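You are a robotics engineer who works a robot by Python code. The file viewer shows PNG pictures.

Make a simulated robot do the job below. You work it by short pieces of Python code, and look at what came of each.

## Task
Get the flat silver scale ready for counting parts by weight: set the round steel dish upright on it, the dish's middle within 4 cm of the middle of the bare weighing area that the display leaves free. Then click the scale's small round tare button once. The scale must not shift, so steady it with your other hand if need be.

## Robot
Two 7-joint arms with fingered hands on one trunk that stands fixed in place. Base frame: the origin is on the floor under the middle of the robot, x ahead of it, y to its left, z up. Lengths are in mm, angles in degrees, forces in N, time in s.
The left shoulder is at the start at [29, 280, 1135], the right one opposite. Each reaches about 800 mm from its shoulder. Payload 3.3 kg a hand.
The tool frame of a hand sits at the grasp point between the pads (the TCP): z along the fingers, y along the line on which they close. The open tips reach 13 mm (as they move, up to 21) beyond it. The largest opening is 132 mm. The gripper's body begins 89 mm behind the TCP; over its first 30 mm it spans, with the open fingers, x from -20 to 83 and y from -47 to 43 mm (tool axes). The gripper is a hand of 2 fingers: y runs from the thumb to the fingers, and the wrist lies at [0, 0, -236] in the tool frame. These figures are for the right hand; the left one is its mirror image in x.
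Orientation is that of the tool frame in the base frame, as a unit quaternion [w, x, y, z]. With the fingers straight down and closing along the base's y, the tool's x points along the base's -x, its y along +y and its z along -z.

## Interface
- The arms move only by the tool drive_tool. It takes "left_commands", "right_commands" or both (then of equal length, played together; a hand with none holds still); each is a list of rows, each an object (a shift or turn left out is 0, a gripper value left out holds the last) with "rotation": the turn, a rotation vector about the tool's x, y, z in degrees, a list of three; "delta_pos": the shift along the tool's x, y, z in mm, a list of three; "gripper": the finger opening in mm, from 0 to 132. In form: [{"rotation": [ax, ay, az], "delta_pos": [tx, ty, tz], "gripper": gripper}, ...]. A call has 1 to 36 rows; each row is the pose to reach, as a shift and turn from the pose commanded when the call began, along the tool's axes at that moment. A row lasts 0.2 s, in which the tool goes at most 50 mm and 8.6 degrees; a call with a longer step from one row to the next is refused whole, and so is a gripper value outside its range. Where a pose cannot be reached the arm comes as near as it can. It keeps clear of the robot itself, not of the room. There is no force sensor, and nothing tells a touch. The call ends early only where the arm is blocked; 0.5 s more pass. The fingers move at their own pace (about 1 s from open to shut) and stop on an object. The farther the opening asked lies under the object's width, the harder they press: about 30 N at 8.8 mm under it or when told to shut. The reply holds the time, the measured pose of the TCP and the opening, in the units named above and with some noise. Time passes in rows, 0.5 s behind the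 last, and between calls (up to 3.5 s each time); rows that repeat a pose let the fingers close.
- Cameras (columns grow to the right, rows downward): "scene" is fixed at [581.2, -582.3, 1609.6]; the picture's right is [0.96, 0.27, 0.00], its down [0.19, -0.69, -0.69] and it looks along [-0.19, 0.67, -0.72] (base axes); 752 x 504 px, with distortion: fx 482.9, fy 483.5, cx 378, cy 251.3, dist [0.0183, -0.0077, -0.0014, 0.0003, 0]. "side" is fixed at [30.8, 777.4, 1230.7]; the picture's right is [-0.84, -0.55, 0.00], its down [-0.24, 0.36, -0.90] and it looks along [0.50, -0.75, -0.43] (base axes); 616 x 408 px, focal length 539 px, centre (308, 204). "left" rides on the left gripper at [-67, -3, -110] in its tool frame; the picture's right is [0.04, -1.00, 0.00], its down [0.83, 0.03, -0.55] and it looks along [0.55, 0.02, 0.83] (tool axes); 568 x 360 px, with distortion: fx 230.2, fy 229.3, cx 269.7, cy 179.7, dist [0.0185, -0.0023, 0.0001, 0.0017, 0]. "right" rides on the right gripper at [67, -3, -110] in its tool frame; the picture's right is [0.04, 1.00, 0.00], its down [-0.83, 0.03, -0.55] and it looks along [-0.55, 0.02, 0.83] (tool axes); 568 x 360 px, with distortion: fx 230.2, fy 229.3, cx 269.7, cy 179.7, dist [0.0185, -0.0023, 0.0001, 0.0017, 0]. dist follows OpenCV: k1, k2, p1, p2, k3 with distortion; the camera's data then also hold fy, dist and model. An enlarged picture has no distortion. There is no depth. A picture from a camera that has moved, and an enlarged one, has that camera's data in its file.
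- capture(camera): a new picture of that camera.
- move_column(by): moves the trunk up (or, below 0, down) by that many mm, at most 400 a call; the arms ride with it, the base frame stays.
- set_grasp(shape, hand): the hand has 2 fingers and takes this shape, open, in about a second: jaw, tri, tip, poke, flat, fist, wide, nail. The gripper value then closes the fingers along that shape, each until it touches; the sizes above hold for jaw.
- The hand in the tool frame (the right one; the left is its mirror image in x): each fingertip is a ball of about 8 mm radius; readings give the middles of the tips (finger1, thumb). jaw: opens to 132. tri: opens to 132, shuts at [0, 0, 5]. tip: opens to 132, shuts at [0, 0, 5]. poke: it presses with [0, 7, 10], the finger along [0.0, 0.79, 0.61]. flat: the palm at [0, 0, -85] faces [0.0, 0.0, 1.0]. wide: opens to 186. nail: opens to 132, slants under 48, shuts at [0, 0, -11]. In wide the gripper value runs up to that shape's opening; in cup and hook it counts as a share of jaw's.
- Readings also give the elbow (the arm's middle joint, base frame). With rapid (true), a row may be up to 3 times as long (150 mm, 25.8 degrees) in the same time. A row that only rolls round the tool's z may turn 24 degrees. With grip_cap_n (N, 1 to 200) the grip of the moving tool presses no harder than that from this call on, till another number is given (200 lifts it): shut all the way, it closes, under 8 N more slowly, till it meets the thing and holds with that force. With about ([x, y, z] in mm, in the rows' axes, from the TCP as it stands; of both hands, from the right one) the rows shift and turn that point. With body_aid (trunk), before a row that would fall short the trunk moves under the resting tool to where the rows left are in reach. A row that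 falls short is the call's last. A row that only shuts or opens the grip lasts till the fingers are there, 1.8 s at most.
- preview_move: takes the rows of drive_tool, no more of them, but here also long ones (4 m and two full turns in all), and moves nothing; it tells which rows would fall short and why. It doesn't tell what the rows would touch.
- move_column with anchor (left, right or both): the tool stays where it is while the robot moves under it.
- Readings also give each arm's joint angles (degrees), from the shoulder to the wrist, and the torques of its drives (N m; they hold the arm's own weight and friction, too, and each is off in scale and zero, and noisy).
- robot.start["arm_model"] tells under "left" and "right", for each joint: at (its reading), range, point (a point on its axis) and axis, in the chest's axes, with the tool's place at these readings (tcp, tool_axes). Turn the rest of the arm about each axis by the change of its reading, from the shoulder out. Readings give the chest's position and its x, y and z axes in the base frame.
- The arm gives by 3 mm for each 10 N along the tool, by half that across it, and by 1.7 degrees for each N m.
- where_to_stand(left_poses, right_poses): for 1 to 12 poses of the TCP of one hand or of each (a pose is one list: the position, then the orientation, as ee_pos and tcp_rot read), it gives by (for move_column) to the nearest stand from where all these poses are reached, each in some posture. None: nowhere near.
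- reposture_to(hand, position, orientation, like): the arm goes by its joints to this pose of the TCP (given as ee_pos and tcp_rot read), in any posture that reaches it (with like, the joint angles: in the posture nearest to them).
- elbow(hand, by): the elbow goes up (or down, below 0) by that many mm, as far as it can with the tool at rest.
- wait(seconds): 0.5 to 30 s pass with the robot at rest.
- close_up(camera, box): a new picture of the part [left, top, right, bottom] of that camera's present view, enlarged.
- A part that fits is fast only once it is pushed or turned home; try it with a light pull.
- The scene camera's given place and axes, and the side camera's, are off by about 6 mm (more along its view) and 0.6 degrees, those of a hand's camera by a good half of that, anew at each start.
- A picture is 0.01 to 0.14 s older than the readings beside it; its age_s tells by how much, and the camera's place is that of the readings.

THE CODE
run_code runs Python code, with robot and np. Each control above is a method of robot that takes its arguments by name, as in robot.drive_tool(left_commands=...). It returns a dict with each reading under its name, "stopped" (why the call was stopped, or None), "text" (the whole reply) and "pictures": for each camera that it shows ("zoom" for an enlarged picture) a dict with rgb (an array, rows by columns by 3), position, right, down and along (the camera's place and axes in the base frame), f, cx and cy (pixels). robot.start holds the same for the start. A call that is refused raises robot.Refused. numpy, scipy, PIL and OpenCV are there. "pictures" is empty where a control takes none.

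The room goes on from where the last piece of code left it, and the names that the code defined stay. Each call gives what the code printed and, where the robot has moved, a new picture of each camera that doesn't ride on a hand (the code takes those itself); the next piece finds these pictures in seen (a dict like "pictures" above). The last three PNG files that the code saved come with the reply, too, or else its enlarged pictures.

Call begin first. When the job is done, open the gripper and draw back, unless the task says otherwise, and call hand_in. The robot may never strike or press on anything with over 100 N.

Request:
begin()

```text
The code runs in /workdir/runs/start0.
time: 0.0
left_ee_pos: [404.3, 429.4, 1143.3]
left_tcp_rot: [0.0, 0.0, 1.0, 0.0]
left_grip_width: 132.0
left_shape: jaw
left_fingertips: [[0.2, 74.2, 5.2], [0.5, -74.5, 4.5]]
left_joint angles: [153.1, 12.5, 144.0, 60.3, 80.3, 82.0, -46.9]
left_joint torques: [10.43, -3.99, -0.39, -3.47, 0.03, 0.02, 0.08]
left_elbow: [187.6, 360.8, 1365.9]
right_ee_pos: [366.7, -389.4, 981.3]
right_tcp_rot: [-0.001, 0.0, 1.0, 0.0]
right_grip_width: 132.1
right_shape: jaw
right_fingertips: [[-0.2, 73.6, 5.7], [0.2, -74.2, 4.8]]
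right_joint angles: [-25.7, 139.7, 29.1, 107.9, -65.0, 36.6, 51.4]
right_joint torques: [10.9, 5.96, 3.83, -3.12, -0.07, 0.04, -0.02]
right_elbow: [161.6, -456.2, 1327.6]
trunk travel left (down, up): [-417.0, 344.0]
chest position: [13.5, 0.3, 1135.0]
chest axes: [[0.9988, 0.0, -0.0484], [0.0, 1.0, 0.0001], [0.0484, -0.0001, 0.9988]]
at 0 s; pictures: scene, side
```

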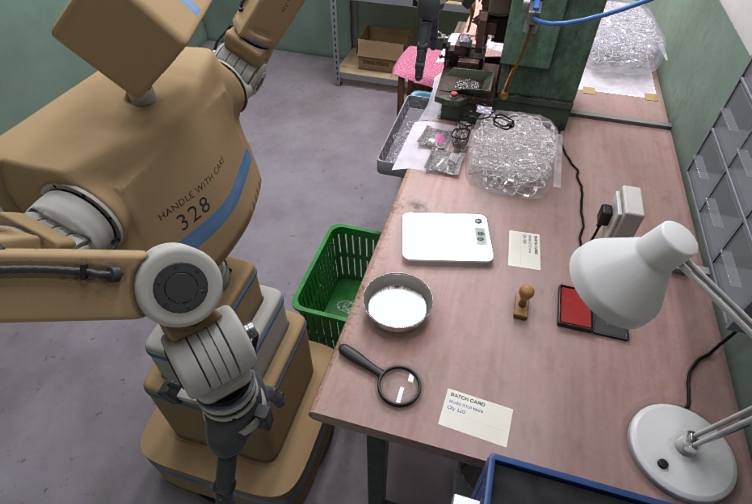

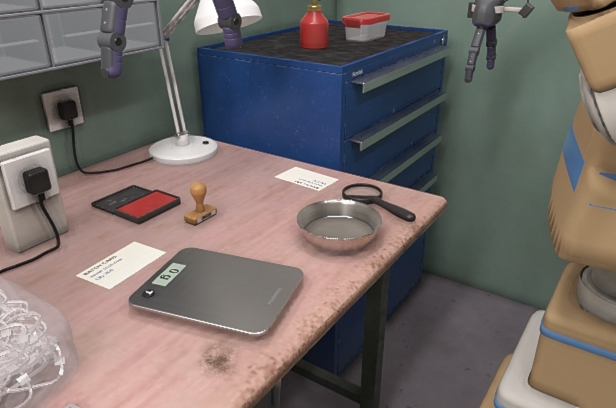

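```python
from PIL import Image
print(robot.start.keys())
print(robot.start['arm_model'])
for k,v in robot.start['pictures'].items():
    print(k,{a:b for a,b in v.items() if a!='rgb'})
def save(p,name):
    Image.fromarray(np.asarray(p['rgb']).astype(np.uint8)).save(name)
z1=robot.close_up(camera='scene',box=[350,190,530,345]);save(z1['pictures']['zoom'],'z1.png')
z2=robot.close_up(camera='side',box=[115,180,400,350]);save(z2['pictures']['zoom'],'z2.png')
l=robot.capture(camera='left');save(l['pictures']['left'],'l.png')
for z in (z1,z2):
    print({a:b for a,b in z['pictures']['zoom'].items() if a!='rgb'}, z['pictures']['zoom']['rgb'].shape)
print({a:b for a,b in l['pictures']['left'].items() if a!='rgb'})
print(l['text'])
```

```text
dict_keys(['stopped', 'text', 'time', 'left_ee_pos', 'left_tcp_rot', 'left_grip_width', 'left_shape', 'left_fingertips', 'left_joint angles', 'left_joint torques', 'left_elbow', 'right_ee_pos', 'right_tcp_rot', 'right_grip_width', 'right_shape', 'right_fingertips', 'right_joint angles', 'right_joint torques', 'right_elbow', 'trunk travel left (down, up)', 'chest position', 'chest axes', 'pictures', 'arm_model'])
{'left': {'at': [153.06, 12.53, 144.04, 60.35, 80.32, 81.96, -46.86], 'range': [[-66.0, 170.0], [-23.0, 147.0], [-147.0, 147.0], [2.0, 144.0], [-84.0, 84.0], [-115.0, 115.0], [-172.0, 172.0]], 'point': [[16.0, 214.3, 0.8], [16.0, 280.3, 0.8], [54.4, 299.3, 77.0], [162.8, 359.8, 241.1], [321.8, 477.0, 272.4], [373.4, 429.0, 265.1], [376.1, 429.0, 210.2]], 'axis': [[0.0, -1.0, 0.0001], [-0.8931, 0.0, 0.4499], [-0.4392, -0.2171, -0.8718], [-0.6035, 0.7901, 0.1073], [-0.0524, 0.0949, -0.9941], [0.6829, 0.7297, 0.0337], [-0.05, 0.0007, 0.9988]], 'slides': [False, False, False, False, False, False, False], 'tcp': [385.2, 428.9, 29.1],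 'tool_axes': [[-0.9988, 0.0, -0.05], [0.0, 1.0, -0.0007], [0.05, -0.0007, -0.9988]]}, 'right': {'at': [-25.69, 139.73, 29.07, 107.89, -65.02, 36.57, 51.39], 'range': [[-66.0, 170.0], [-23.0, 147.0], [-147.0, 147.0], [2.0, 144.0], [-84.0, 84.0], [-115.0, 115.0], [-172.0, 172.0]], 'point': [[16.0, -214.1, 0.8], [16.0, -280.1, 0.8], [44.7, -336.6, 61.0], [137.8, -457.8, 198.8], [308.9, -362.9, 157.2], [344.7, -389.2, 102.1], [347.5, -389.2, 47.1]], 'axis': [[0.0, -1.0, 0.0001], [-0.9026, 0.0, 0.4304], [0.3284, -0.6463, 0.6888], [-0.1954, 0.667, 0.719], [0.5964, -0.5012, 0.627], [0.6232, 0.7814, 0.0318], [0.0509, 0.0, -0.9987]], 'slides': [False, False, False, False, False, False, False], 'tcp': [356.7, -389.2, -134.0], 'tool_axes': [[-0.9987, 0.0, -0.0509], [0.0, 1.0, 0.0], [0.0509, 0.0, -0.9987]]}}
scene {'position': array([ 581.2, -582.3, 1609.6]), 'right': array([0.9629, 0.2698, 0.    ]), 'down': array([ 0.1944, -0.6941, -0.6932]), 'along': array([-0.187 ,  0.6675, -0.7208]), 'f': 482.9, 'cx': 378.0, 'cy': 251.3, 'fy': 483.5, 'dist': array([ 0.0183, -0.0077, -0.0014,  0.0003,  0.    ]), 'model': 'radial', 'age_s': 0.05}
right {'position': array([ 298.9, -391.1, 1093.6]), 'right': array([-4.070e-02,  9.992e-01,  4.000e-04]), 'down': array([0.8335, 0.0337, 0.5516]), 'along': array([ 0.5511,  0.0228, -0.8342]), 'f': 230.2, 'cx': 269.7, 'cy': 179.7, 'fy': 229.3, 'dist': array([ 0.0185, -0.0023,  0.0001,  0.0017,  0.    ]), 'model': 'radial', 'age_s': 0.047}
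left {'position': array([ 470.5,  425.6, 1252.7]), 'right': array([-0.0385, -0.9993,  0.0021]), 'down': array([-0.8308,  0.0331,  0.5554]), 'along': array([-0.5552,  0.0197, -0.8315]), 'f': 230.2, 'cx': 269.7, 'cy': 179.7, 'fy': 229.3, 'dist': array([ 0.0185, -0.0023,  0.0001,  0.0017,  0.    ]), 'model': 'radial', 'age_s': 0.048}
side {'position': array([  30.8,  777.4, 1230.7]), 'right': array([-0.8355, -0.5494,  0.    ]), 'down': array([-0.2371,  0.3606, -0.9021]), 'along': array([ 0.4956, -0.7537, -0.4316]), 'f': 538.9, 'cx': 308.0, 'cy': 204.0, 'age_s': 0.042}
{'position': array([ 581.2, -582.3, 1609.6]), 'right': array([0.9629, 0.2698, 0.    ]), 'down': array([ 0.1944, -0.6941, -0.6932]), 'along': array([-0.187 ,  0.6675, -0.7208]), 'f': 1570.7, 'cx': 174.8, 'cy': 198.8, 'age_s': 0.05} (503, 752, 3)
{'position': array([  30.8,  777.4, 1230.7]), 'right': array([-0.8355, -0.5494,  0.    ]), 'down': array([-0.2371,  0.3606, -0.9021]), 'along': array([ 0.4956, -0.7537, -0.4316]), 'f': 1164.7, 'cx': 417.2, 'cy': 72.2, 'age_s': 0.042} (408, 616, 3)
{'position': array([ 470.5,  425.6, 1252.7]), 'right': array([-0.0385, -0.9993,  0.0021]), 'down': array([-0.8308,  0.0331,  0.5554]), 'along': array([-0.5552,  0.0197, -0.8315]), 'f': 230.2, 'cx': 269.7, 'cy': 179.7, 'fy': 229.3, 'dist': array([ 0.0185, -0.0023,  0.0001,  0.0017,  0.    ]), 'model': 'radial', 'age_s': 0.048}
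taken
at 0 s; pictures: z1.png, z2.png, l.png
```

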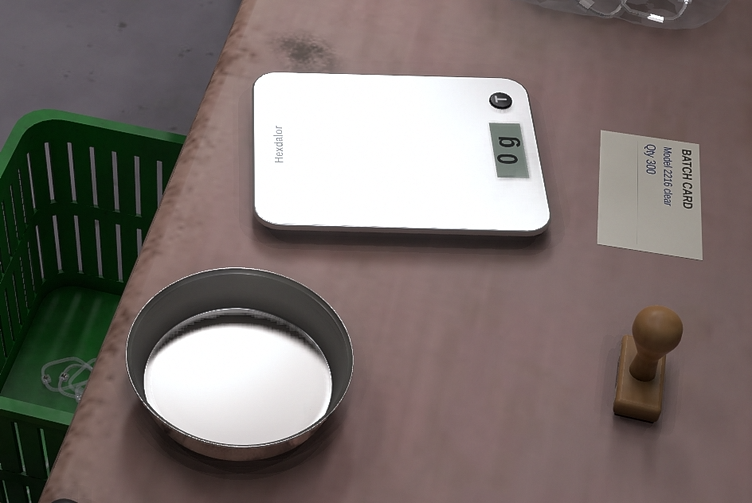

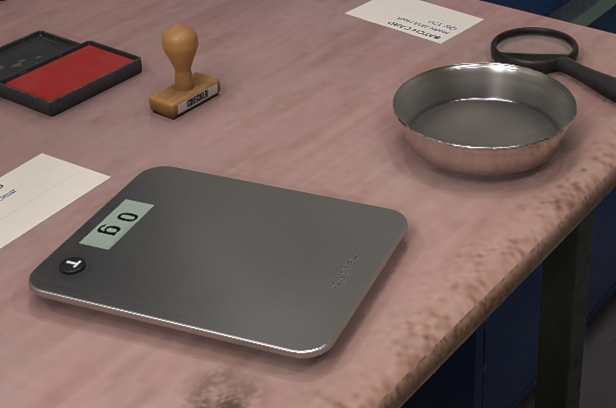

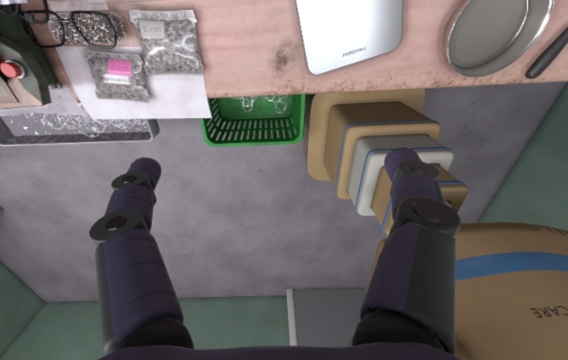

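```python
import cv2
from scipy.spatial.transform import Rotation as Rot
np.set_printoptions(precision=2,suppress=True)
def ray(p,u,v):
    fx=p['f'];fy=p.get('fy',fx)
    if 'dist' in p:
        K=np.array([[fx,0,p['cx']],[0,fy,p['cy']],[0,0,1]])
        x,y=cv2.undistortPoints(np.array([[[u,v]]],float),K,np.array(p['dist'],float))[0,0]
    else:
        x=(u-p['cx'])/fx;y=(v-p['cy'])/fy
    d=np.array(p['along'])+x*np.array(p['right'])+y*np.array(p['down'])
    return np.array(p['position'],float),d/np.linalg.norm(d)
def tri(*obs):
    A=np.zeros((3,3));b=np.zeros(3);rs=[]
    for p,u,v in obs:
        o,d=ray(p,u,v);M=np.eye(3)-np.outer(d,d);A+=M;b+=M@o;rs.append((o,M))
    X=np.linalg.solve(A,b)
    return X,np.array([np.linalg.norm(M@(X-o)) for o,M in rs])
def onz(p,u,v,z):
    o,d=ray(p,u,v);return o+d*(z-o[2])/d[2]
def proj(p,X):
    X=np.atleast_2d(X)-np.array(p['position']);
    c=np.stack([X@p['right'],X@p['down'],X@p['along']],1)
    fx=p['f'];fy=p.get('fy',fx)
    K=np.array([[fx,0,p['cx']],[0,fy,p['cy']],[0,0,1]])
    return cv2.projectPoints(c,np.zeros(3),np.zeros(3),K,np.array(p.get('dist',np.zeros(5)),float))[0][:,0]
Z1=z1['pictures']['zoom'];Z2=z2['pictures']['zoom'];L0=l['pictures']['left']
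print('button',tri((Z1,500.5,99.5),(Z2,72,264)))
print('disp corners')
for a,b in [((489,123),(110,250)),((522,123),(79,243)),((530,178),(124,200)),((496,178),(154,205))]:
    print(tri((Z1,*a),(Z2,*b)))
print('logo',tri((Z1,279,144),(Z2,346,272),(L0,354,52)))
print('card corners')
for a,b in [((598,244),(110,177)),((703,260),(43,153))]:
    print(tri((Z1,*a),(Z2,*b)))
print('stamp',tri((Z1,657,330),(Z2,180,42)))
print('dish',tri((Z1,240,356),(Z2,485,104)))
```

```text
button (array([581.67, 361.62, 776.84]), array([0.01, 0.01]))
disp corners
(array([576.1 , 333.95, 774.8 ]), array([0.7, 0.7]))
(array([600.43, 340.09, 775.18]), array([1., 1.]))
(array([614.38, 282.96, 775.1 ]), array([0.18, 0.18]))
(array([590.18, 276.12, 775.37]), array([0.5, 0.5]))
logo (array([424.01, 270.17, 774.4 ]), array([1.73, 3.62, 3.61]))
card corners
(array([671.06, 245.98, 757.88]), array([0.18, 0.18]))
(array([745.4 , 249.74, 758.48]), array([0.16, 0.16]))
stamp (array([708.11, 120.78, 819.02]), array([0.19, 0.19]))
dish (array([449.29,  42.5 , 798.46]), array([1.1, 1.1]))
at 0 s; pictures: none, as the robot has not moved
```

```python
z3=robot.close_up(camera='scene',box=[350,262,450,345]);Z3=z3['pictures']['zoom'];save(Z3,'z3.png')
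z4=robot.close_up(camera='side',box=[285,185,395,265]);Z4=z4['pictures']['zoom'];save(Z4,'z4.png')
z5=robot.close_up(camera='side',box=[115,245,215,315]);Z5=z5['pictures']['zoom'];save(Z5,'z5.png')
for uv in [(258,72),(526,77),(552,232),(253,224),(254,150),(390,73),(400,228),(541,150)]:
    print(uv,onz(Z1,*uv,775))
for uv in [(23,289),(152,162),(414,212),(322,357)]:
    print(uv,onz(Z2,*uv,775))
```

```text
(258, 72) [390.78 343.92 775.  ]
(526, 77) [597.75 395.69 775.  ]
(552, 232) [636.07 232.06 775.  ]
(253, 224) [426.19 181.46 775.  ]
(254, 150) [408.75 256.37 775.  ]
(390, 73) [492.58 371.2  775.  ]
(400, 228) [529.64 206.33 775.  ]
(541, 150) [618.74 315.2  775.  ]
(23, 289) [588.91 396.87 775.  ]
(152, 162) [637.82 231.09 775.  ]
(414, 212) [427.04 179.03 775.  ]
(322, 357) [384.3  343.76 775.  ]
at 0 s; pictures: z3.png, z4.png, z5.png
```

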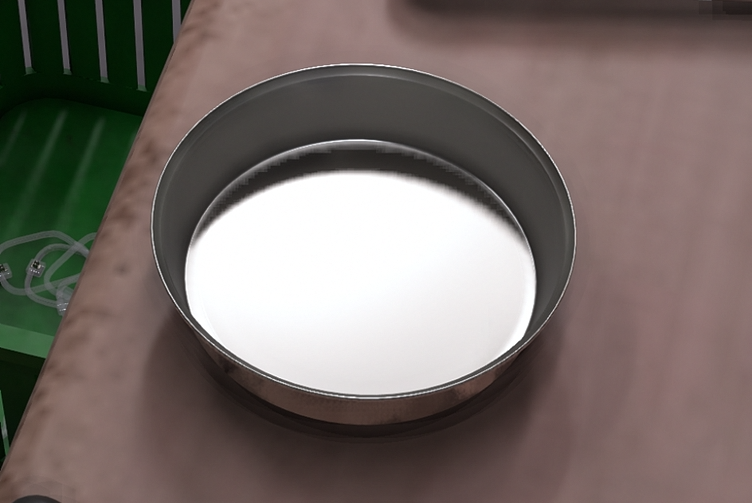

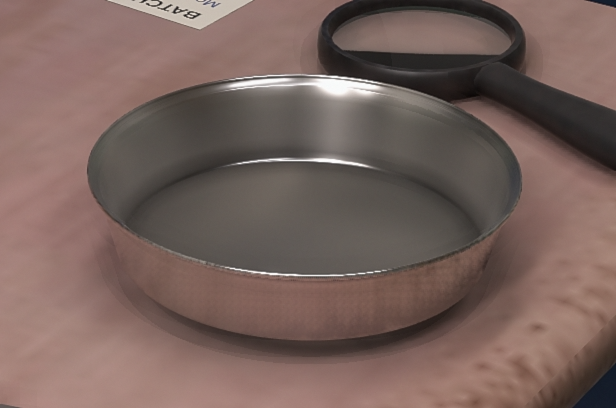

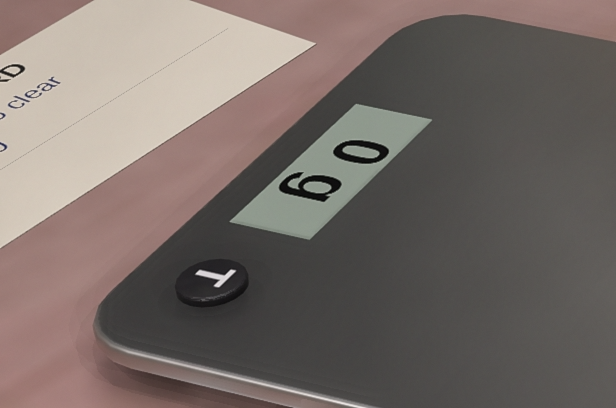

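```python
from scipy.optimize import least_squares
def fitcirc(obs,x0):
    def res(x):
        r=[]
        for p,pts in obs:
            for u,v in pts:
                P=onz(p,u,v,x[2]);r.append(np.hypot(*(P[:2]-x[:2]))-x[3])
        return r
    s=least_squares(res,x0);return s.x,np.array(s.fun)
print(fitcirc([(Z3,[(151,228),(360,64),(576,235),(360,398),(200,114),(520,122),(200,335),(525,342)]),(Z4,[(87,172),(300,74),(522,187),(310,277),(150,101),(460,108),(150,242),(470,246)])],[449,42,798,75]))
print(fitcirc([(Z3,[(186,275),(360,140),(537,275),(230,183),(490,189)]),(Z4,[(300,159),(125,222),(480,232),(200,173),(400,174)])],[449,42,760,60]))
print(tri((Z1,500.5,99.5),(Z5,212,279)))
print(onz(Z5,176,283,777),onz(Z5,248,277,777))
```

```text
(array([448.38,  43.76, 800.52,  74.86]), array([-1.87, -1.24,  0.59, -0.68,  0.16, -0.13, -1.26, -0.03, -0.79,
        1.44,  0.35,  1.61, -0.25,  0.97, -0.16,  1.3 ]))
(array([449.22,  42.41, 771.4 ,  62.93]), array([-1.33,  0.27,  0.7 , -0.17,  0.35, -0.13, -0.26,  0.85, -1.31,
        1.02]))
(array([581.53, 361.56, 776.72]), array([0.18, 0.18]))
[587.1  367.91 777.  ] [574.12 356.29 777.  ]
at 0 s; pictures: none, as the robot has not moved
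```

```python
def q2R(q): return Rot.from_quat([q[1],q[2],q[3],q[0]])
def R2q(R):
    q=R.as_quat();return [float(q[3]),float(q[0]),float(q[1]),float(q[2])]
last=robot.start
cmd={h:(np.array(last[h+'_ee_pos'],float),q2R(last[h+'_tcp_rot'])) for h in('left','right')}
def rows_to(h,wps,step=30,astep=6,grip=None,hold=0):
    p0,R0=cmd[h];rows=[];pa,Ra=p0,R0
    for p,R in wps:
        p=np.array(p,float);rv=(Ra.inv()*R).as_rotvec()
        n=max(1,int(np.ceil(max(np.linalg.norm(p-pa)/step,np.degrees(np.linalg.norm(rv))/astep))))
        for i in range(1,n+1):
            pi=pa+(p-pa)*i/n;Ri=Ra*Rot.from_rotvec(rv*i/n)
            r={'delta_pos':[float(x) for x in R0.inv().apply(pi-p0)],'rotation':[float(x) for x in np.degrees((R0.inv()*Ri).as_rotvec())]}
            if grip is not None:r['gripper']=float(grip)
            rows.append(r)
        pa,Ra=p,R
    rows+= [dict(rows[-1]) for _ in range(hold)]
    return rows
def show(r,h='left'):
    print('t',r['time'],'stopped',r['stopped'],'pos',r[h+'_ee_pos'],'rot',r[h+'_tcp_rot'],'grip',r[h+'_grip_width'],'\n tips',r[h+'_fingertips'],'J',r[h+'_joint angles'],'T',r[h+'_joint torques'],'elbow',r[h+'_elbow'])
def go(h,wps,step=30,astep=6,grip=None,hold=0,**kw):
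    global last
    rows=rows_to(h,wps,step,astep,grip,hold)
    r=robot.drive_tool(**{h+'_commands':rows},**kw);last=r
    cmd[h]=(np.array(wps[-1][0],float),wps[-1][1])
    show(r,h)
    if r['stopped']:
        print(r['text']);cmd[h]=(np.array(r[h+'_ee_pos'],float),q2R(r[h+'_tcp_rot']))
    return r
def prev(h,wps,**kw):
    r=robot.preview_move(**{h+'_commands':rows_to(h,wps,**kw)});print(r['text']);return r
RD=q2R([0,0,1,0])
def Rb(ax,deg): return Rot.from_euler(ax,deg,degrees=True)
RG=Rb('x',-18)*RD
print(RG.as_matrix())
print('lamp',tri((robot.start['pictures']['scene'],615,275),(robot.start['pictures']['side'],228,15)))
prev('left',[([540,200,980],RD),([448,140,880],RG),([448,112,785],RG),([448,112,860],RG),([495,352,860],RG),([495,352,803],RG)],step=45,astep=8)
```

```text
[[-1.    0.    0.  ]
 [ 0.    0.95 -0.31]
 [-0.   -0.31 -0.95]]
lamp (array([ 777.17,  -72.  , 1107.46]), array([1.14, 1.14]))
left hand would fall short: row 6, 7, 9, 10, 11, 12, 13, 14, 15, 16, 17, 18, 19, 20 (row 6: joint 3, 5 at its end (1 is at the shoulder); short by 23.0 mm and 1.0 degrees; another posture of the arm reaches the last pose; with body_aid the robot looks for a place from which the rows are in reach)
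left fingertips at the last pose, as now bent (base frame): [[492.0, 420.0, 776.0], [492.0, 278.0, 822.0]]
at 0 s; pictures: scene, side
```

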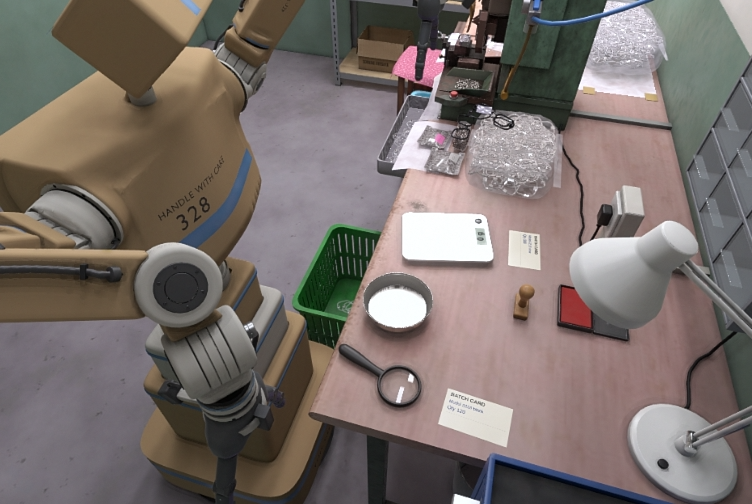

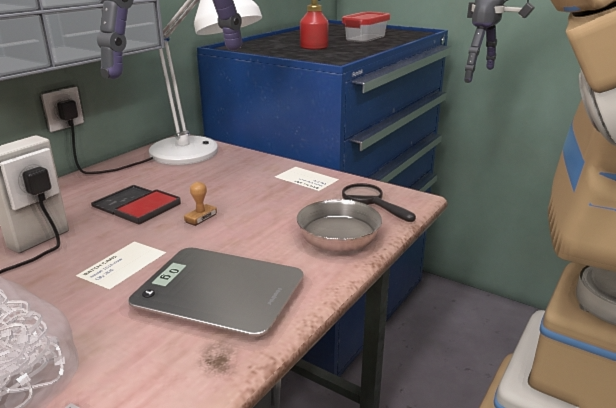

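```python
AM=robot.start['arm_model']
def chest(r): return np.array(r['chest position'],float),np.array(r['chest axes'],float).T
def fk(h,q,ch=None,allp=False):
    m=AM[h];R=np.eye(3);t=np.zeros(3);pts=[]
    for i in range(7):
        a=np.array(m['axis'][i]);a=a/np.linalg.norm(a);p=np.array(m['point'][i])
        pts.append(R@p+t)
        Ri=cv2.Rodrigues(a*np.radians(q[i]-m['at'][i]))[0]
        t=t+R@(p-Ri@p);R=R@Ri
    P=R@np.array(m['tcp'])+t;Rt=R@np.array(m['tool_axes']).T
    c,C=ch if ch is not None else chest(last)
    if allp: return [c+C@p for p in pts]
    return c+C@P,C@Rt
print(fk('left',last['left_joint angles']),fk('right',last['right_joint angles']))
def ik(h,p,R,q0,ch=None,w=0.05):
    rg=np.array(AM[h]['range']);mid=rg.mean(1);hw=(rg[:,1]-rg[:,0])/2;Rm=R.as_matrix()
    def res(q):
        P,Rt=fk(h,q,ch)
        return np.r_[P-p,np.degrees(cv2.Rodrigues(Rm.T@Rt)[0][:,0])*3,w*20*((q-mid)/hw)**3]
    s=least_squares(res,np.clip(q0,rg[:,0]+1,rg[:,1]-1),bounds=(rg[:,0],rg[:,1]),max_nfev=60)
    return s.x,np.linalg.norm(s.fun[:6]),np.min(np.minimum(s.x-rg[:,0],rg[:,1]-s.x))
rng=np.random.default_rng(0)
def sols(h,p,R,n=14,ch=None):
    rg=np.array(AM[h]['range']);out=[]
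    for i in range(n):
        q,e,m=ik(h,np.array(p,float),R,rng.uniform(rg[:,0],rg[:,1]),ch)
        if e<2 and not any(np.abs(q-o[0]).max()<15 for o in out): out.append((q,e,m))
    return out
for nm,p,R in [('pick',[448,112,785],RG),('place',[495,352,803],RG),('look',[540,200,980],RD)]:
    print(nm)
    for q,e,m in sols('left',p,R): print(q,round(e,1),round(m,1),fk('left',q,allp=True)[3])
```

```text
(array([ 399.66,  429.54, 1145.97]), array([[-1.,  0.,  0.],
       [ 0.,  1.,  0.],
       [-0.,  0., -1.]])) (array([ 363.23, -388.59,  983.82]), array([[-1., -0.,  0.],
       [-0.,  1.,  0.],
       [-0.,  0., -1.]]))
pick
[  94.94   18.72 -109.87   80.02  -55.26   13.64 -115.48] 0.0 28.7 [ 314.04  348.81 1137.16]
place
[100.96  11.8  142.21  46.15  70.73  32.83 -56.96] 0.0 4.8 [ 311.29  357.19 1153.9 ]
[ 100.11   33.86 -125.82   54.21  -58.     39.43 -152.14] 0.0 19.9 [ 284.13  423.77 1151.97]
look
[  97.64   -2.73   20.08    3.64  -66.41 -111.65  159.39] 0.0 1.6 [ 317.38  276.51 1187.29]
[  96.31  -14.55  -22.02    6.34   67.11 -115.     38.01] 0.0 0.0 [ 306.43  197.21 1179.51]
at 0 s; pictures: none, as the robot has not moved
```

```python
DC=np.array([448.5,43.5]);TC=np.array([494.,284.])
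def grasp(c,phi,z,tilt=18,flip=1,r=69):
    u=np.array([np.cos(np.radians(phi)),np.sin(np.radians(phi)),0]);t=np.radians(tilt)
    zz=-u*np.sin(t)+np.array([0,0,-np.cos(t)]);yy=flip*(u*np.cos(t)-np.array([0,0,np.sin(t)]));xx=np.cross(yy,zz)
    return np.r_[c,z]+r*u,Rot.from_matrix(np.stack([xx,yy,zz],1))
import time
t0=time.time()
for phi in (120,150,180):
  for flip in (1,-1):
    p,R=grasp(DC,phi,785,flip=flip)
    for q,e,m in sols('left',p,R,n=8):
        out=[m];qq=q
        for c,z in((DC,900),(TC,900),(TC,803)):
            p2,R2=grasp(c,phi,z,flip=flip);qq,e2,m2=ik('left',p2,R2,qq);out.append(m2 if e2<2 else -e2)
        print(phi,flip,q.round(),qq.round(),np.round(out),fk('left',q,allp=True)[3].round())
print(time.time()-t0)
```

```text
120 1 [  25.   -6.  -26.  103.   35. -115.  116.] [  34.   -5.   28.   95.    0. -115.   97.] [  0. -54. -72. -21.] [163. 236. 878.]
120 1 [ 100.   20. -117.  102.  -48.   -4.  -70.] [  97.   53. -107.   87.  -60.   11. -114.] [30. 26. 19. 24.] [ 311.  358. 1160.]
120 -1 [  92.   23. -103.  100.  -60.   -8.  105.] [  96.   53. -105.   86.  -61.   11.   65.] [24. 25. 18. 23.] [ 308.  370. 1124.]
120 -1 [  25.   -6.  -26.  103.   35. -115.  -64.] [  34.   -4.   28.   95.    0. -115.  -83.] [  0. -54. -72. -21.] [163. 236. 878.]
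150 1 [  30.    4.  -53.  109.   49. -114.  159.] [  24.   -7.   20.  112.    0. -115.  132.] [  1. -48. -59. -10.] [181. 279. 885.]
150 1 [  99.   11. -113.  108.  -60.  -17.  -25.] [  95.   56. -104.  107.  -61.   -8.  -71.] [24. 24. 17. 23.] [ 320.  309. 1155.]
150 -1 [  24.   -0.  -43.  111.   29. -112.  -13.] [  24.   -7.   20.  112.    0. -115.  -48.] [  3. -47. -59. -10.] [155. 261. 872.]
150 -1 [  96.   12. -108.  108.  -64.  -19.  154.] [  95.   56. -103.  107.  -62.   -8.  109.] [18. 10. 17. 22.] [ 320.  314. 1142.]
180 1 [  27.   -5.  -48.  105.    3. -113. -135.] [  20.  -11.   14.  117.  -25. -115. -172.] [  2. -54. -52.  -3.] [165. 234. 880.]
180 1 [ 103.   -8. -117.  100.  -66.  -12.   17.] [ 103.   42. -115.  114.  -64.  -17.  -21.] [15. 17. 17. 20.] [ 312.  215. 1174.]
180 -1 [  31.   -2.  -56.  105.   19. -114.   38.] [  18.    0.    0.  118.    0. -115.   -1.] [  1. -54. -51.   0.] [182. 247. 888.]
180 -1 [ 106.  -10. -121.  101.  -61.  -10. -161.] [ 121.   17. -147.  121.  -45.  -18. -172.] [ 11.  15. -31. -32.] [ 308.  208. 1187.]
12.273102045059204
at 0 s; pictures: none, as the robot has not moved
```

```python
S0=robot.start['pictures']['scene']
for uv in [(440,120),(495,112),(565,130),(470,180),(550,198),(405,170),(310,415),(605,238)]:
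    print(uv,onz(S0,*uv,757))
pg,RGr=grasp(DC,120,785)
q0=np.array(last['left_joint angles'])
for tp in ([420,300,1050],[400,350,1100],[400,250,1000],[380,400,1140]):
    q,e,m=ik('left',np.array(tp,float),RGr,[100,20,-117,102,-48,-4,-70])
    print(tp,q.round(),e,m)
    P=np.array([fk('left',q0+(q-q0)*s)[0] for s in np.linspace(0,1,11)]);print(P.min(0),P.max(0))
print(RGr.as_matrix(),R2q(RGr))
```

```text
(440, 120) [395.14 841.11 757.  ]
(495, 112) [564.36 939.97 757.  ]
(565, 130) [792.33 887.8  757.  ]
(470, 180) [536.47 548.85 757.  ]
(550, 198) [757.88 527.81 757.  ]
(405, 170) [347.21 545.   757.  ]
(310, 415) [ 352.12 -230.03  757.  ]
(605, 238) [895.15 404.61 757.  ]
[420, 300, 1050] [ 145.   45. -124.   98.  -71.   39.  -96.] 0.005385469241930397 12.894079426750707
[-261.25   34.01 1050.  ] [ 420.    726.94 1561.85]
[400, 350, 1100] [ 158.   43. -137.   90.  -76.   50. -109.] 0.008895887460361693 7.694993053856834
[-276.99   54.68 1100.  ] [ 404.58  715.09 1546.21]
[400, 250, 1000] [ 135.   47. -114.  112.  -67.   28.  -81.] 0.0031762066098674473 16.763117682008158
[-259.29   15.12 1000.  ] [ 400.    727.66 1544.86]
[380, 400, 1140] [ 166.   41. -147.   82.  -84.   57. -125.] 5.355836103212529 1.4210854715202004e-14
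[-278.39   50.49 1137.94] [ 404.42  709.06 1551.22]
[[-0.87 -0.48  0.15]
 [-0.5   0.82 -0.27]
 [-0.   -0.31 -0.95]] [0.04048821886283621, -0.2556325531717267, 0.954033676505437, -0.15110408990407337]
at 0 s; pictures: none, as the robot has not moved
```

```python
def sync(r):
    global last
    last=r
    for h in('left','right'): cmd[h]=(np.array(r[h+'_ee_pos'],float),q2R(r[h+'_tcp_rot']))
tp=[400,300,1020]
q,e,m=ik('left',np.array(tp,float),RGr,[100,20,-117,102,-48,-4,-70]);print(q,e,m)
try:
    r=robot.reposture_to(hand='left',position=tp,orientation=R2q(RGr),like=[float(x) for x in q]);print(r['text']);sync(r)
except robot.Refused as ex: print('refused',ex)
```

```text
[ 141.88   50.84 -119.92  106.92  -71.4    33.02  -91.46] 0.004595638580886541 12.599052837490504
refused it found no way there; nothing moved
at 0 s; pictures: scene, side
```

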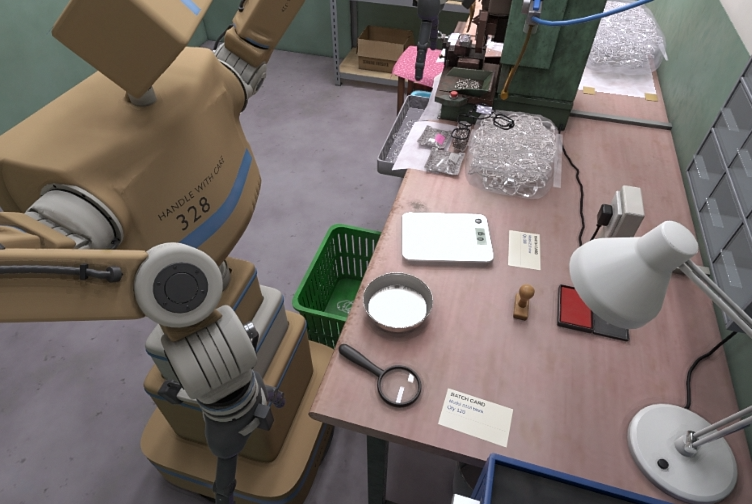

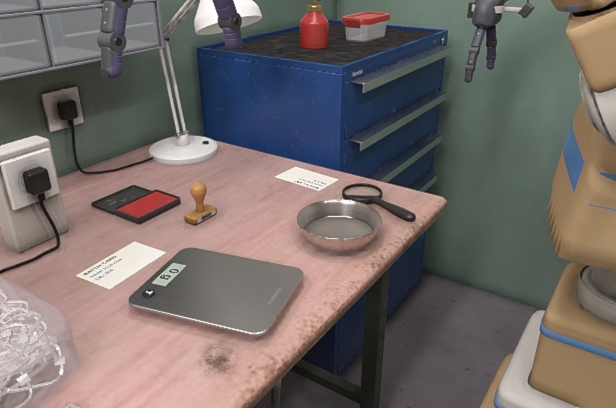

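```python
qg=q.copy()
path=[q0,np.array([125,8,135,30,35,35,-50.]),np.array([112,5,50,22,5,5,-60.]),np.array([112,5,-40,22,-5,5,-70.]),np.array([118,10,-115,35,-30,15,-80.]),qg]
def chk(path,h='left'):
  for a,b in zip(path[:-1],path[1:]):
    ss=np.linspace(0,1,21)
    P=np.array([fk(h,a+(b-a)*s)[0] for s in ss]);E=np.array([fk(h,a+(b-a)*s,allp=True)[3] for s in ss]);W=np.array([fk(h,a+(b-a)*s,allp=True)[5] for s in ss])
    d=P[-1]-P[0];tt=np.clip((P-P[0])@d/(d@d),0,1);dev=np.linalg.norm(P-P[0]-tt[:,None]*d,axis=1).max()
    print('end',P[-1].round(),'box',P.min(0).round(),P.max(0).round(),'dev',dev.round(),'sink',(min(P[0,2],P[-1,2])-P[:,2].min()).round(),'elbow',E.min(0).round(),E.max(0).round(),'wrist',W.min(0).round(),W.max(0).round())
chk(path)
S1=robot.start['pictures']['side']
print('socket',tri((S0,605,213),(S1,36,180)))
for uv in [(680,140),(752,75),(700,260)]: print(onz(S0,*uv,1100),onz(S0,*uv,1000))
```

```text
end [ 696.  488. 1156.] box [ 400.  430. 1128.] [ 696.  488. 1156.] dev 23.0 sink 18.0 elbow [ 188.  341. 1271.] [ 281.  360. 1368.] wrist [ 399.  418. 1307.] [ 528.  434. 1382.]
end [ 691.  524. 1490.] box [ 668.  488. 1156.] [ 696.  636. 1490.] dev 131.0 sink 0.0 elbow [ 281.  328. 1248.] [ 295.  343. 1271.] wrist [ 513.  411. 1307.] [ 528.  459. 1373.]
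end [ 709.  192. 1527.] box [ 673.  192. 1490.] [ 709.  524. 1586.] dev 81.0 sink 0.0 elbow [ 293.  288. 1248.] [ 297.  328. 1258.] wrist [ 512.  258. 1373.] [ 528.  411. 1415.]
end [ 756.  172. 1182.] box [ 709.   90. 1182.] [ 756.  192. 1527.] dev 93.0 sink 0.0 elbow [ 297.  288. 1249.] [ 298.  306. 1253.] wrist [ 528.  220. 1276.] [ 553.  258. 1390.]
end [ 400.  300. 1020.] box [ 400.  172. 1020.] [ 756.  300. 1182.] dev 21.0 sink 0.0 elbow [ 173.  306. 1249.] [ 298.  491. 1288.] wrist [ 364.  248. 1245.] [ 553.  363. 1278.]
socket (array([851.79, 341.52, 884.17]), array([0.2, 0.2]))
[ 912.81  316.85 1100.  ] [ 977.89  493.3  1000.  ]
[1100.94  632.77 1100.  ] [1202.93  871.21 1000.  ]
[ 896.67   -3.44 1100.  ] [ 958.57  110.15 1000.  ]
at 0 s; pictures: none, as the robot has not moved
```

```python
path=[q0,np.array([125,4,135,30,35,35,-50.]),np.array([112,0,50,22,5,5,-60.]),np.array([112,12,-40,22,-5,5,-70.]),np.array([122,22,-115,38,-30,15,-80.]),qg]
chk(path)
go('left',[cmd['left']],grip=50)
def toq(h,q):
    P,Rm=fk(h,q)
    r=robot.reposture_to(hand=h,position=[float(x) for x in P],orientation=R2q(Rot.from_matrix(Rm)),like=[float(x) for x in q]);sync(r);show(r,h);return r
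try:
    for q in path[1:3]:
        r=toq('left',q)
        if r['stopped']:break
except robot.Refused as ex: print('refused',ex)
```

```text
end [ 707.  447. 1163.] box [ 400.  430. 1132.] [ 707.  454. 1163.] dev 24.0 sink 14.0 elbow [ 188.  321. 1273.] [ 284.  360. 1368.] wrist [ 399.  382. 1312.] [ 535.  429. 1382.]
end [ 709.  458. 1496.] box [ 692.  447. 1163.] [ 709.  583. 1496.] dev 131.0 sink 0.0 elbow [ 284.  302. 1249.] [ 298.  322. 1273.] wrist [ 524.  363. 1312.] [ 535.  418. 1376.]
end [ 714.  287. 1529.] box [ 672.  287. 1496.] [ 714.  458. 1585.] dev 81.0 sink 0.0 elbow [ 293.  302. 1249.] [ 298.  323. 1258.] wrist [ 511.  326. 1376.] [ 529.  364. 1414.]
end [ 754.  294. 1225.] box [ 713.  204. 1225.] [ 756.  294. 1529.] dev 86.0 sink 0.0 elbow [ 279.  323. 1252.] [ 294.  366. 1262.] wrist [ 525.  305. 1305.] [ 538.  347. 1392.]
end [ 400.  300. 1020.] box [ 400.  272. 1020.] [ 754.  300. 1225.] dev 36.0 sink 0.0 elbow [ 173.  366. 1262.] [ 279.  491. 1285.] wrist [ 364.  347. 1245.] [ 538.  363. 1305.]
t 3.0 stopped None pos [401.9, 427.8, 1144.4] rot [-0.001, 0.0, 1.0, 0.0] grip 49.9 
 tips [[0.1, 32.8, 5.5], [-0.3, -32.5, 4.1]] J [153.3, 12.3, 143.7, 60.7, 80.7, 81.8, -46.8] T [10.56, -4.27, -0.32, -3.27, 0.05, 0.03, 0.09] elbow [187.7, 357.0, 1370.0]
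t 4.5 stopped None pos [707.7, 448.0, 1162.0] rot [0.417, -0.121, 0.896, 0.098] grip 49.9 
 tips [[0.1, 32.8, 5.5], [-0.3, -32.5, 4.1]] J [124.4, 4.0, 129.4, 28.3, 40.7, 33.1, -44.1] T [16.41, -0.58, -1.46, -3.45, -0.81, -0.13, 0.13] elbow [285.4, 321.2, 1273.2]
t 7.0 stopped None pos [712.7, 456.6, 1500.0] rot [0.464, 0.245, 0.434, 0.733] grip 50.2 
 tips [[0.1, 32.8, 5.5], [-0.3, -32.5, 4.1]] J [114.1, 0.1, 55.7, 20.1, 4.1, 6.4, -65.7] T [15.82, 0.23, -2.2, 2.84, -1.26, 0.21, 0.13] elbow [292.5, 305.0, 1258.3]
at 7 s; pictures: scene, side
```

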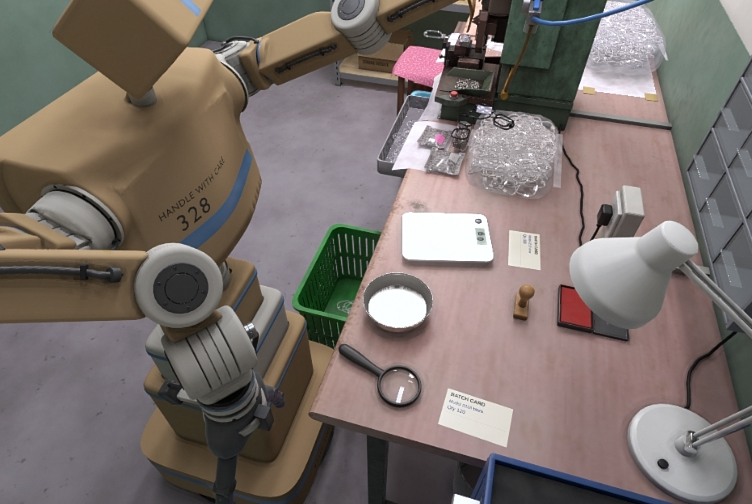

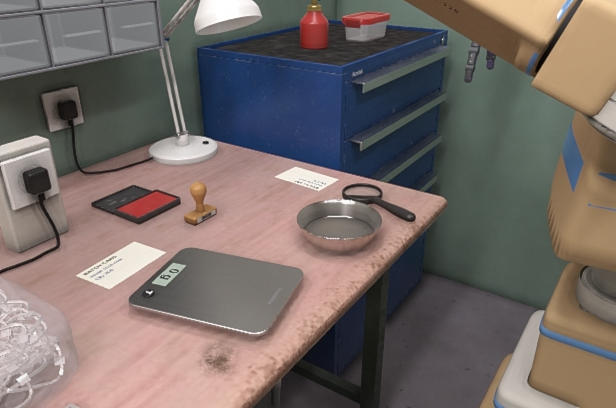

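```python
try:
    for q in path[3:]:
        r=toq('left',q)
        if r['stopped']:break
except robot.Refused as ex: print('refused',ex)
l=robot.capture(camera='left');save(l['pictures']['left'],'l.png')
print(last['chest position'],last['chest axes'])
```

```text
t 9.8 stopped None pos [717.7, 286.4, 1528.7] rot [-0.125, 0.426, -0.154, 0.883] grip 50.2 
 tips [[0.1, 32.8, 5.5], [-0.3, -32.5, 4.1]] J [112.7, 11.4, -38.0, 20.5, -5.7, 5.6, -71.9] T [16.56, -0.2, 1.5, 3.77, 0.82, 0.45, 0.03] elbow [293.0, 321.1, 1254.8]
t 12.8 stopped None pos [754.6, 292.2, 1224.8] rot [0.402, -0.428, 0.696, -0.412] grip 50.2 
 tips [[0.1, 32.8, 5.5], [-0.3, -32.5, 4.1]] J [121.7, 22.9, -110.4, 38.5, -33.0, 13.1, -83.5] T [16.13, -0.57, 3.74, -1.05, 1.29, -0.21, 0.08] elbow [276.4, 367.2, 1261.1]
t 15.8 stopped None pos [399.9, 298.6, 1018.5] rot [0.04, -0.257, 0.954, -0.15] grip 50.2 
 tips [[0.1, 32.8, 5.5], [-0.3, -32.5, 4.1]] J [143.1, 51.2, -120.7, 108.2, -70.9, 33.1, -90.6] T [8.69, -4.59, 5.12, -1.98, 0.54, 0.01, 0.03] elbow [171.3, 494.0, 1279.9]
[14.6, 0.3, 1134.7] [[0.9988, 0.0, -0.0487], [0.0, 1.0, 0.0], [0.0487, 0.0, 0.9988]]
at 16 s; pictures: scene, side, l.png
```

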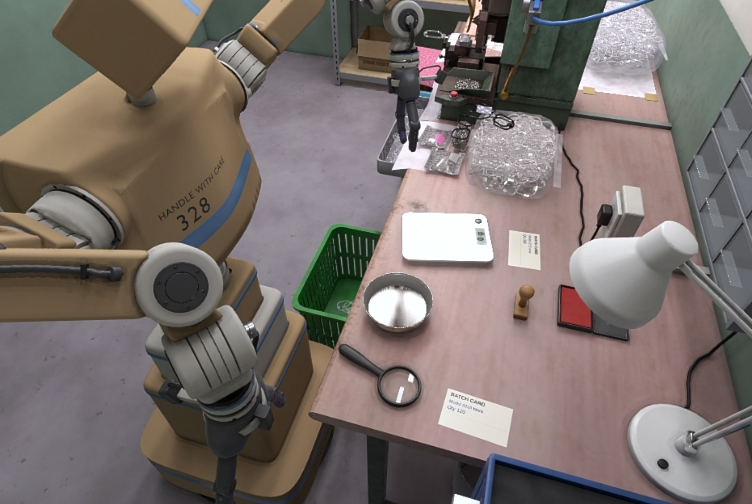

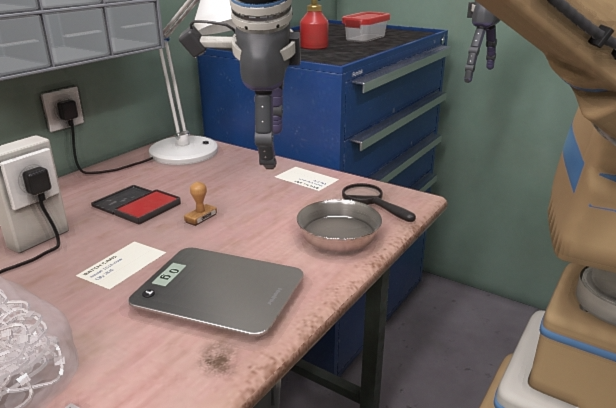

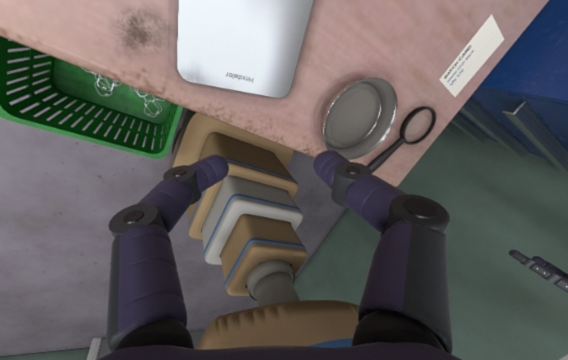

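```python
go('left',[([500,170,920],RGr)],grip=50)
l=robot.capture(camera='left');L1=l['pictures']['left'];save(L1,'l1.png')
go('left',[([500,170,920],RGr)],grip=3)
l=robot.capture(camera='left');L2=l['pictures']['left'];save(L2,'l2.png')
uv=proj(S0,[500,170,950])[0];print(uv)
z=robot.close_up(camera='scene',box=[int(uv[0]-70),int(uv[1]-60),int(uv[0]+70),int(uv[1]+50)]);save(z['pictures']['zoom'],'z.png')
```

```text
t 18.1 stopped None pos [500.2, 169.4, 921.2] rot [0.04, -0.257, 0.954, -0.15] grip 50.2 
 tips [[0.1, 32.8, 5.5], [-0.3, -32.5, 4.1]] J [118.5, 24.6, -117.9, 85.5, -55.6, 23.6, -83.4] T [13.66, 0.48, 5.0, -1.58, 0.54, 0.07, 0.05] elbow [283.7, 376.3, 1243.8]
t 20.5 stopped None pos [500.1, 169.5, 921.2] rot [0.04, -0.257, 0.954, -0.15] grip 4.2 
 tips [[0.3, 6.6, 3.9], [-0.7, -10.2, 4.2]] J [118.5, 24.6, -117.9, 85.5, -55.6, 23.6, -83.4] T [14.16, -0.08, 5.33, -1.37, 0.52, -0.02, 0.04] elbow [282.5, 381.9, 1242.8]
[438.74 211.94]
at 21 s; pictures: scene, side, l1.png, l2.png, z.png
```

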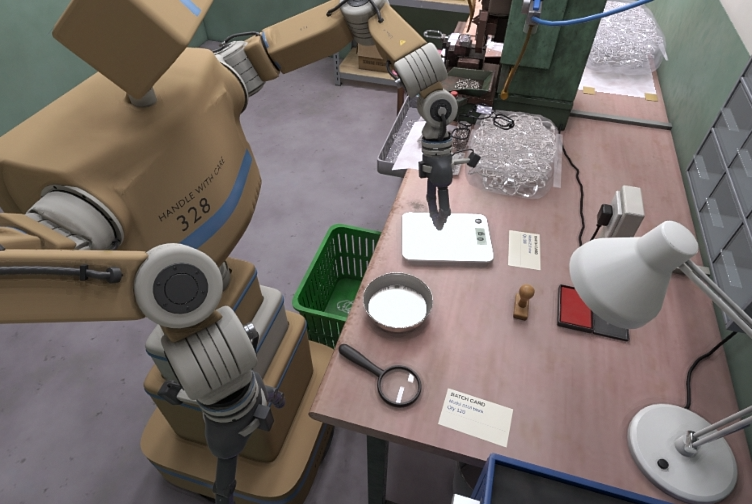

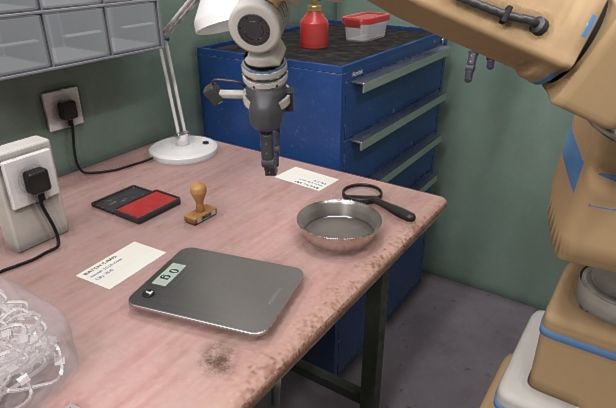

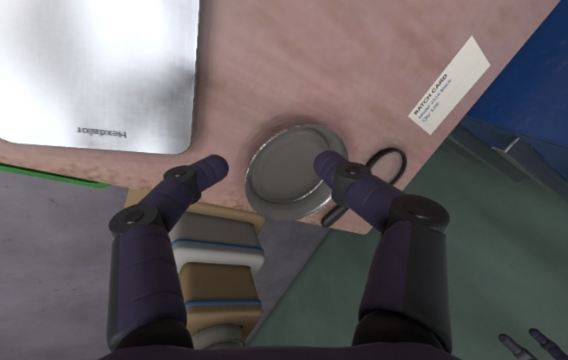

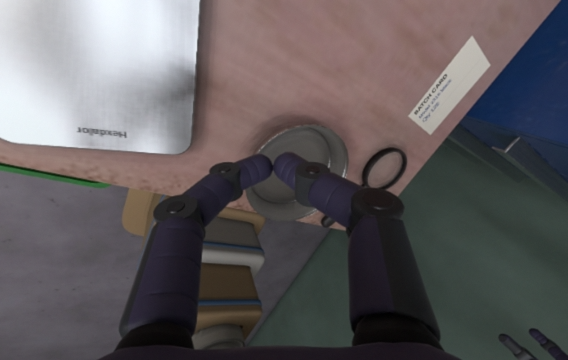

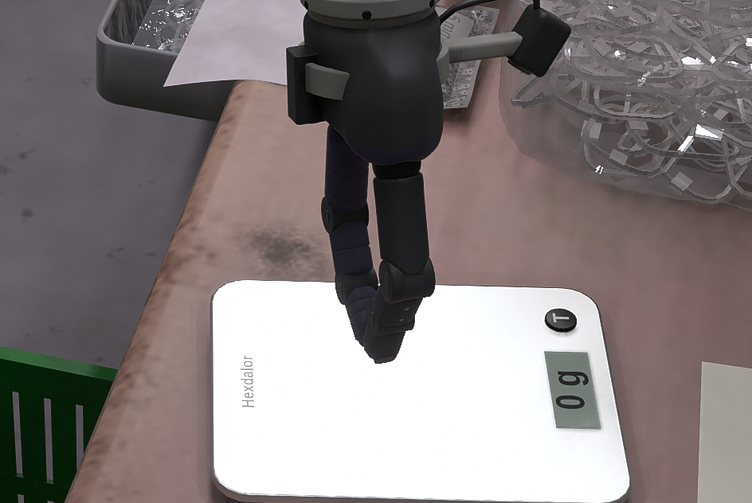

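```python
r=robot.set_grasp(shape='wide',hand='left');show(r)
l=robot.capture(camera='left');L3=l['pictures']['left'];save(L3,'l1.png')
go('left',[([500,170,920],RGr)],grip=148)
l=robot.capture(camera='left');L4=l['pictures']['left'];save(L4,'l2.png')
def tool_plane(p,r,u,v,x=0,h='left'):
    o,d=ray(p,u,v);R=q2R(r[h+'_tcp_rot']);o=R.inv().apply(o-np.array(r[h+'_ee_pos']));d=R.inv().apply(d)
    return o+d*(x-o[0])/d[0]
for uv in [(268,163),(228,170),(177,207),(280,163),(312,170),(378,203)]: print(tool_plane(L2,last,*uv,x=-8))
```

```text
t 21.4 stopped None pos [500.1, 169.4, 921.2] rot [0.04, -0.257, 0.954, -0.15] grip 149.9 
 tips [[0.0, 99.7, -10.6], [0.3, -95.0, -8.6]] J [118.5, 24.6, -117.9, 85.5, -55.6, 23.6, -83.4] T [14.04, 0.05, 5.26, -1.33, 0.46, -0.02, 0.08] elbow [282.5, 381.9, 1242.8]
t 23.1 stopped None pos [500.1, 169.5, 921.2] rot [0.04, -0.257, 0.954, -0.15] grip 133.2 
 tips [[-0.5, 74.7, 3.8], [0.1, -79.2, 0.6]] J [118.5, 24.6, -117.9, 85.5, -55.6, 23.6, -83.4] T [13.99, 0.01, 5.2, -1.46, 0.46, -0.01, 0.09] elbow [282.5, 381.9, 1242.8]
[-8.    1.46 -4.77]
[ -8.    21.66 -10.38]
[ -8.    38.2  -38.27]
[-8.   -4.79 -5.28]
[ -8.   -20.1  -13.52]
[ -8.   -41.48 -40.08]
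at 24 s; pictures: scene, side, l1.png, l2.png
```

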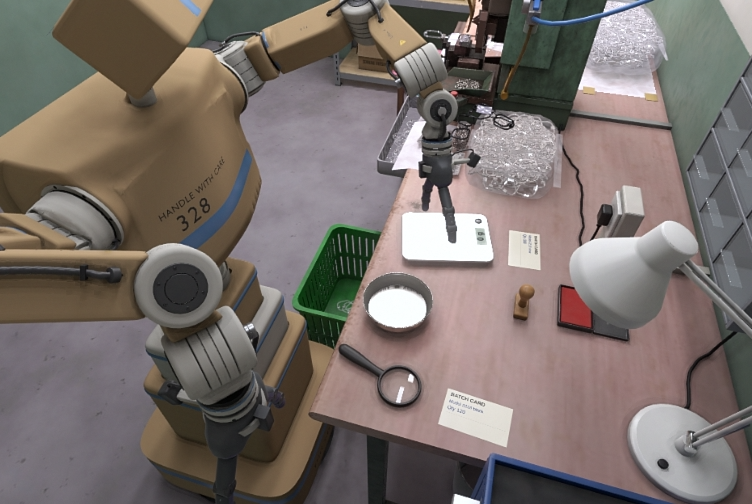

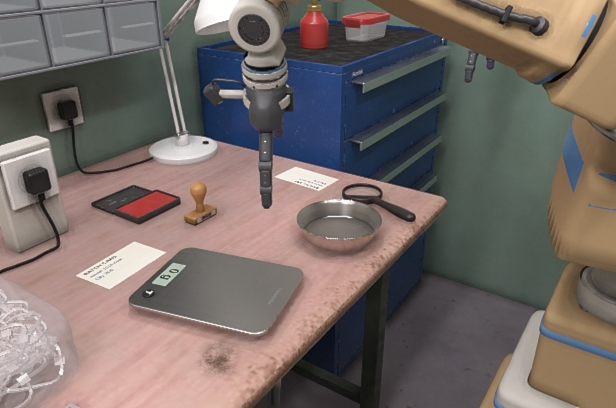

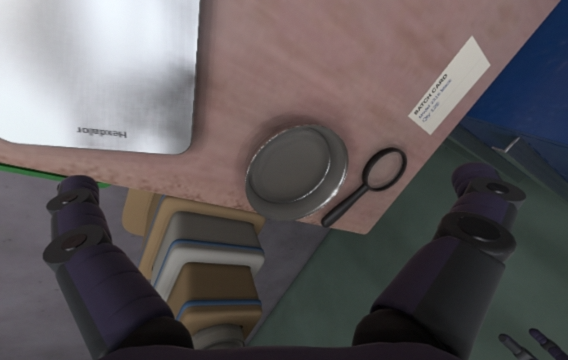

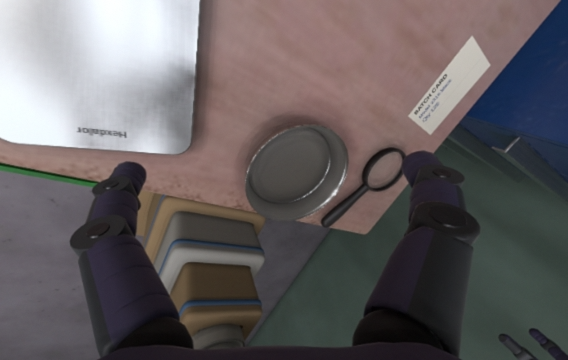

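```python
print(robot.wait(seconds=0.5)['text'])
print('wide open')
for uv in [(78,188),(63,201),(72,241),(473,178),(499,188),(486,229)]: print(tool_plane(L3,last,*uv,x=-10))
print('148')
for uv in [(130,174),(110,183),(97,230),(420,165),(439,175),(446,215)]: print(tool_plane(L4,last,*uv,x=-10))
z=robot.close_up(camera='left',box=[220,110,380,235]);ZL=z['pictures']['zoom']
def circ(c,R,n=72):
    a=np.linspace(0,2*np.pi,n,endpoint=False);return np.c_[c[0]+R*np.cos(a),c[1]+R*np.sin(a),np.full(n,c[2])]
def overlay(p,ptsl,name):
    im=np.ascontiguousarray(np.asarray(p['rgb']).astype(np.uint8)).copy()
    cols=[(255,0,0),(0,255,0),(0,128,255),(255,255,0)]
    for i,pts in enumerate(ptsl):
        for u,v in proj(p,pts):
            if abs(u)<5000 and abs(v)<5000: cv2.circle(im,(int(round(u)),int(round(v))),1,cols[i%4],-1)
    Image.fromarray(im).save(name)
overlay(ZL,[circ([448.4,43.7,800.5],74.9)],'o.png')
```

```text
time: 24.0
left_ee_pos: [500.1, 169.5, 921.2]
left_tcp_rot: [0.04, -0.257, 0.954, -0.15]
left_grip_width: 147.9
left_shape: wide
left_fingertips: [[-0.1, 80.8, 0.8], [0.4, -82.8, 0.6]]
left_joint angles: [118.5, 24.6, -117.9, 85.5, -55.6, 23.6, -83.4]
left_joint torques: [14.13, -0.1, 5.2, -1.4, 0.49, -0.02, 0.08]
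left_elbow: [282.5, 381.9, 1242.8]
right_ee_pos: [367.9, -390.2, 981.4]
right_tcp_rot: [-0.001, 0.0, 1.0, 0.0]
right_grip_width: 132.1
right_shape: jaw
right_fingertips: [[-0.2, 73.6, 5.7], [0.2, -74.2, 4.8]]
right_joint angles: [-25.5, 139.8, 29.1, 107.8, -65.2, 36.8, 51.3]
right_joint torques: [10.72, 6.12, 3.61, -3.08, 0.01, 0.13, 0.01]
right_elbow: [160.5, -458.8, 1328.2]
trunk travel left (down, up): [-417.0, 344.0]
chest position: [13.8, -0.9, 1134.0]
chest axes: [[0.9988, 0.0, -0.0493], [0.0, 1.0, 0.0007], [0.0493, -0.0007, 0.9988]]
wide open
[-10.    87.04 -24.69]
[-10.    86.74 -34.04]
[-10.    66.63 -56.52]
[-10.   -84.44 -28.31]
[-10.   -88.78 -35.78]
[-10.   -67.99 -56.88]
148
[-10.    68.89 -14.05]
[-10.    74.38 -21.52]
[-10.    61.24 -51.79]
[-10.   -69.52 -16.14]
[-10.   -72.69 -25.11]
[-10.   -60.11 -50.01]
at 24 s; pictures: scene, side, o.png
```

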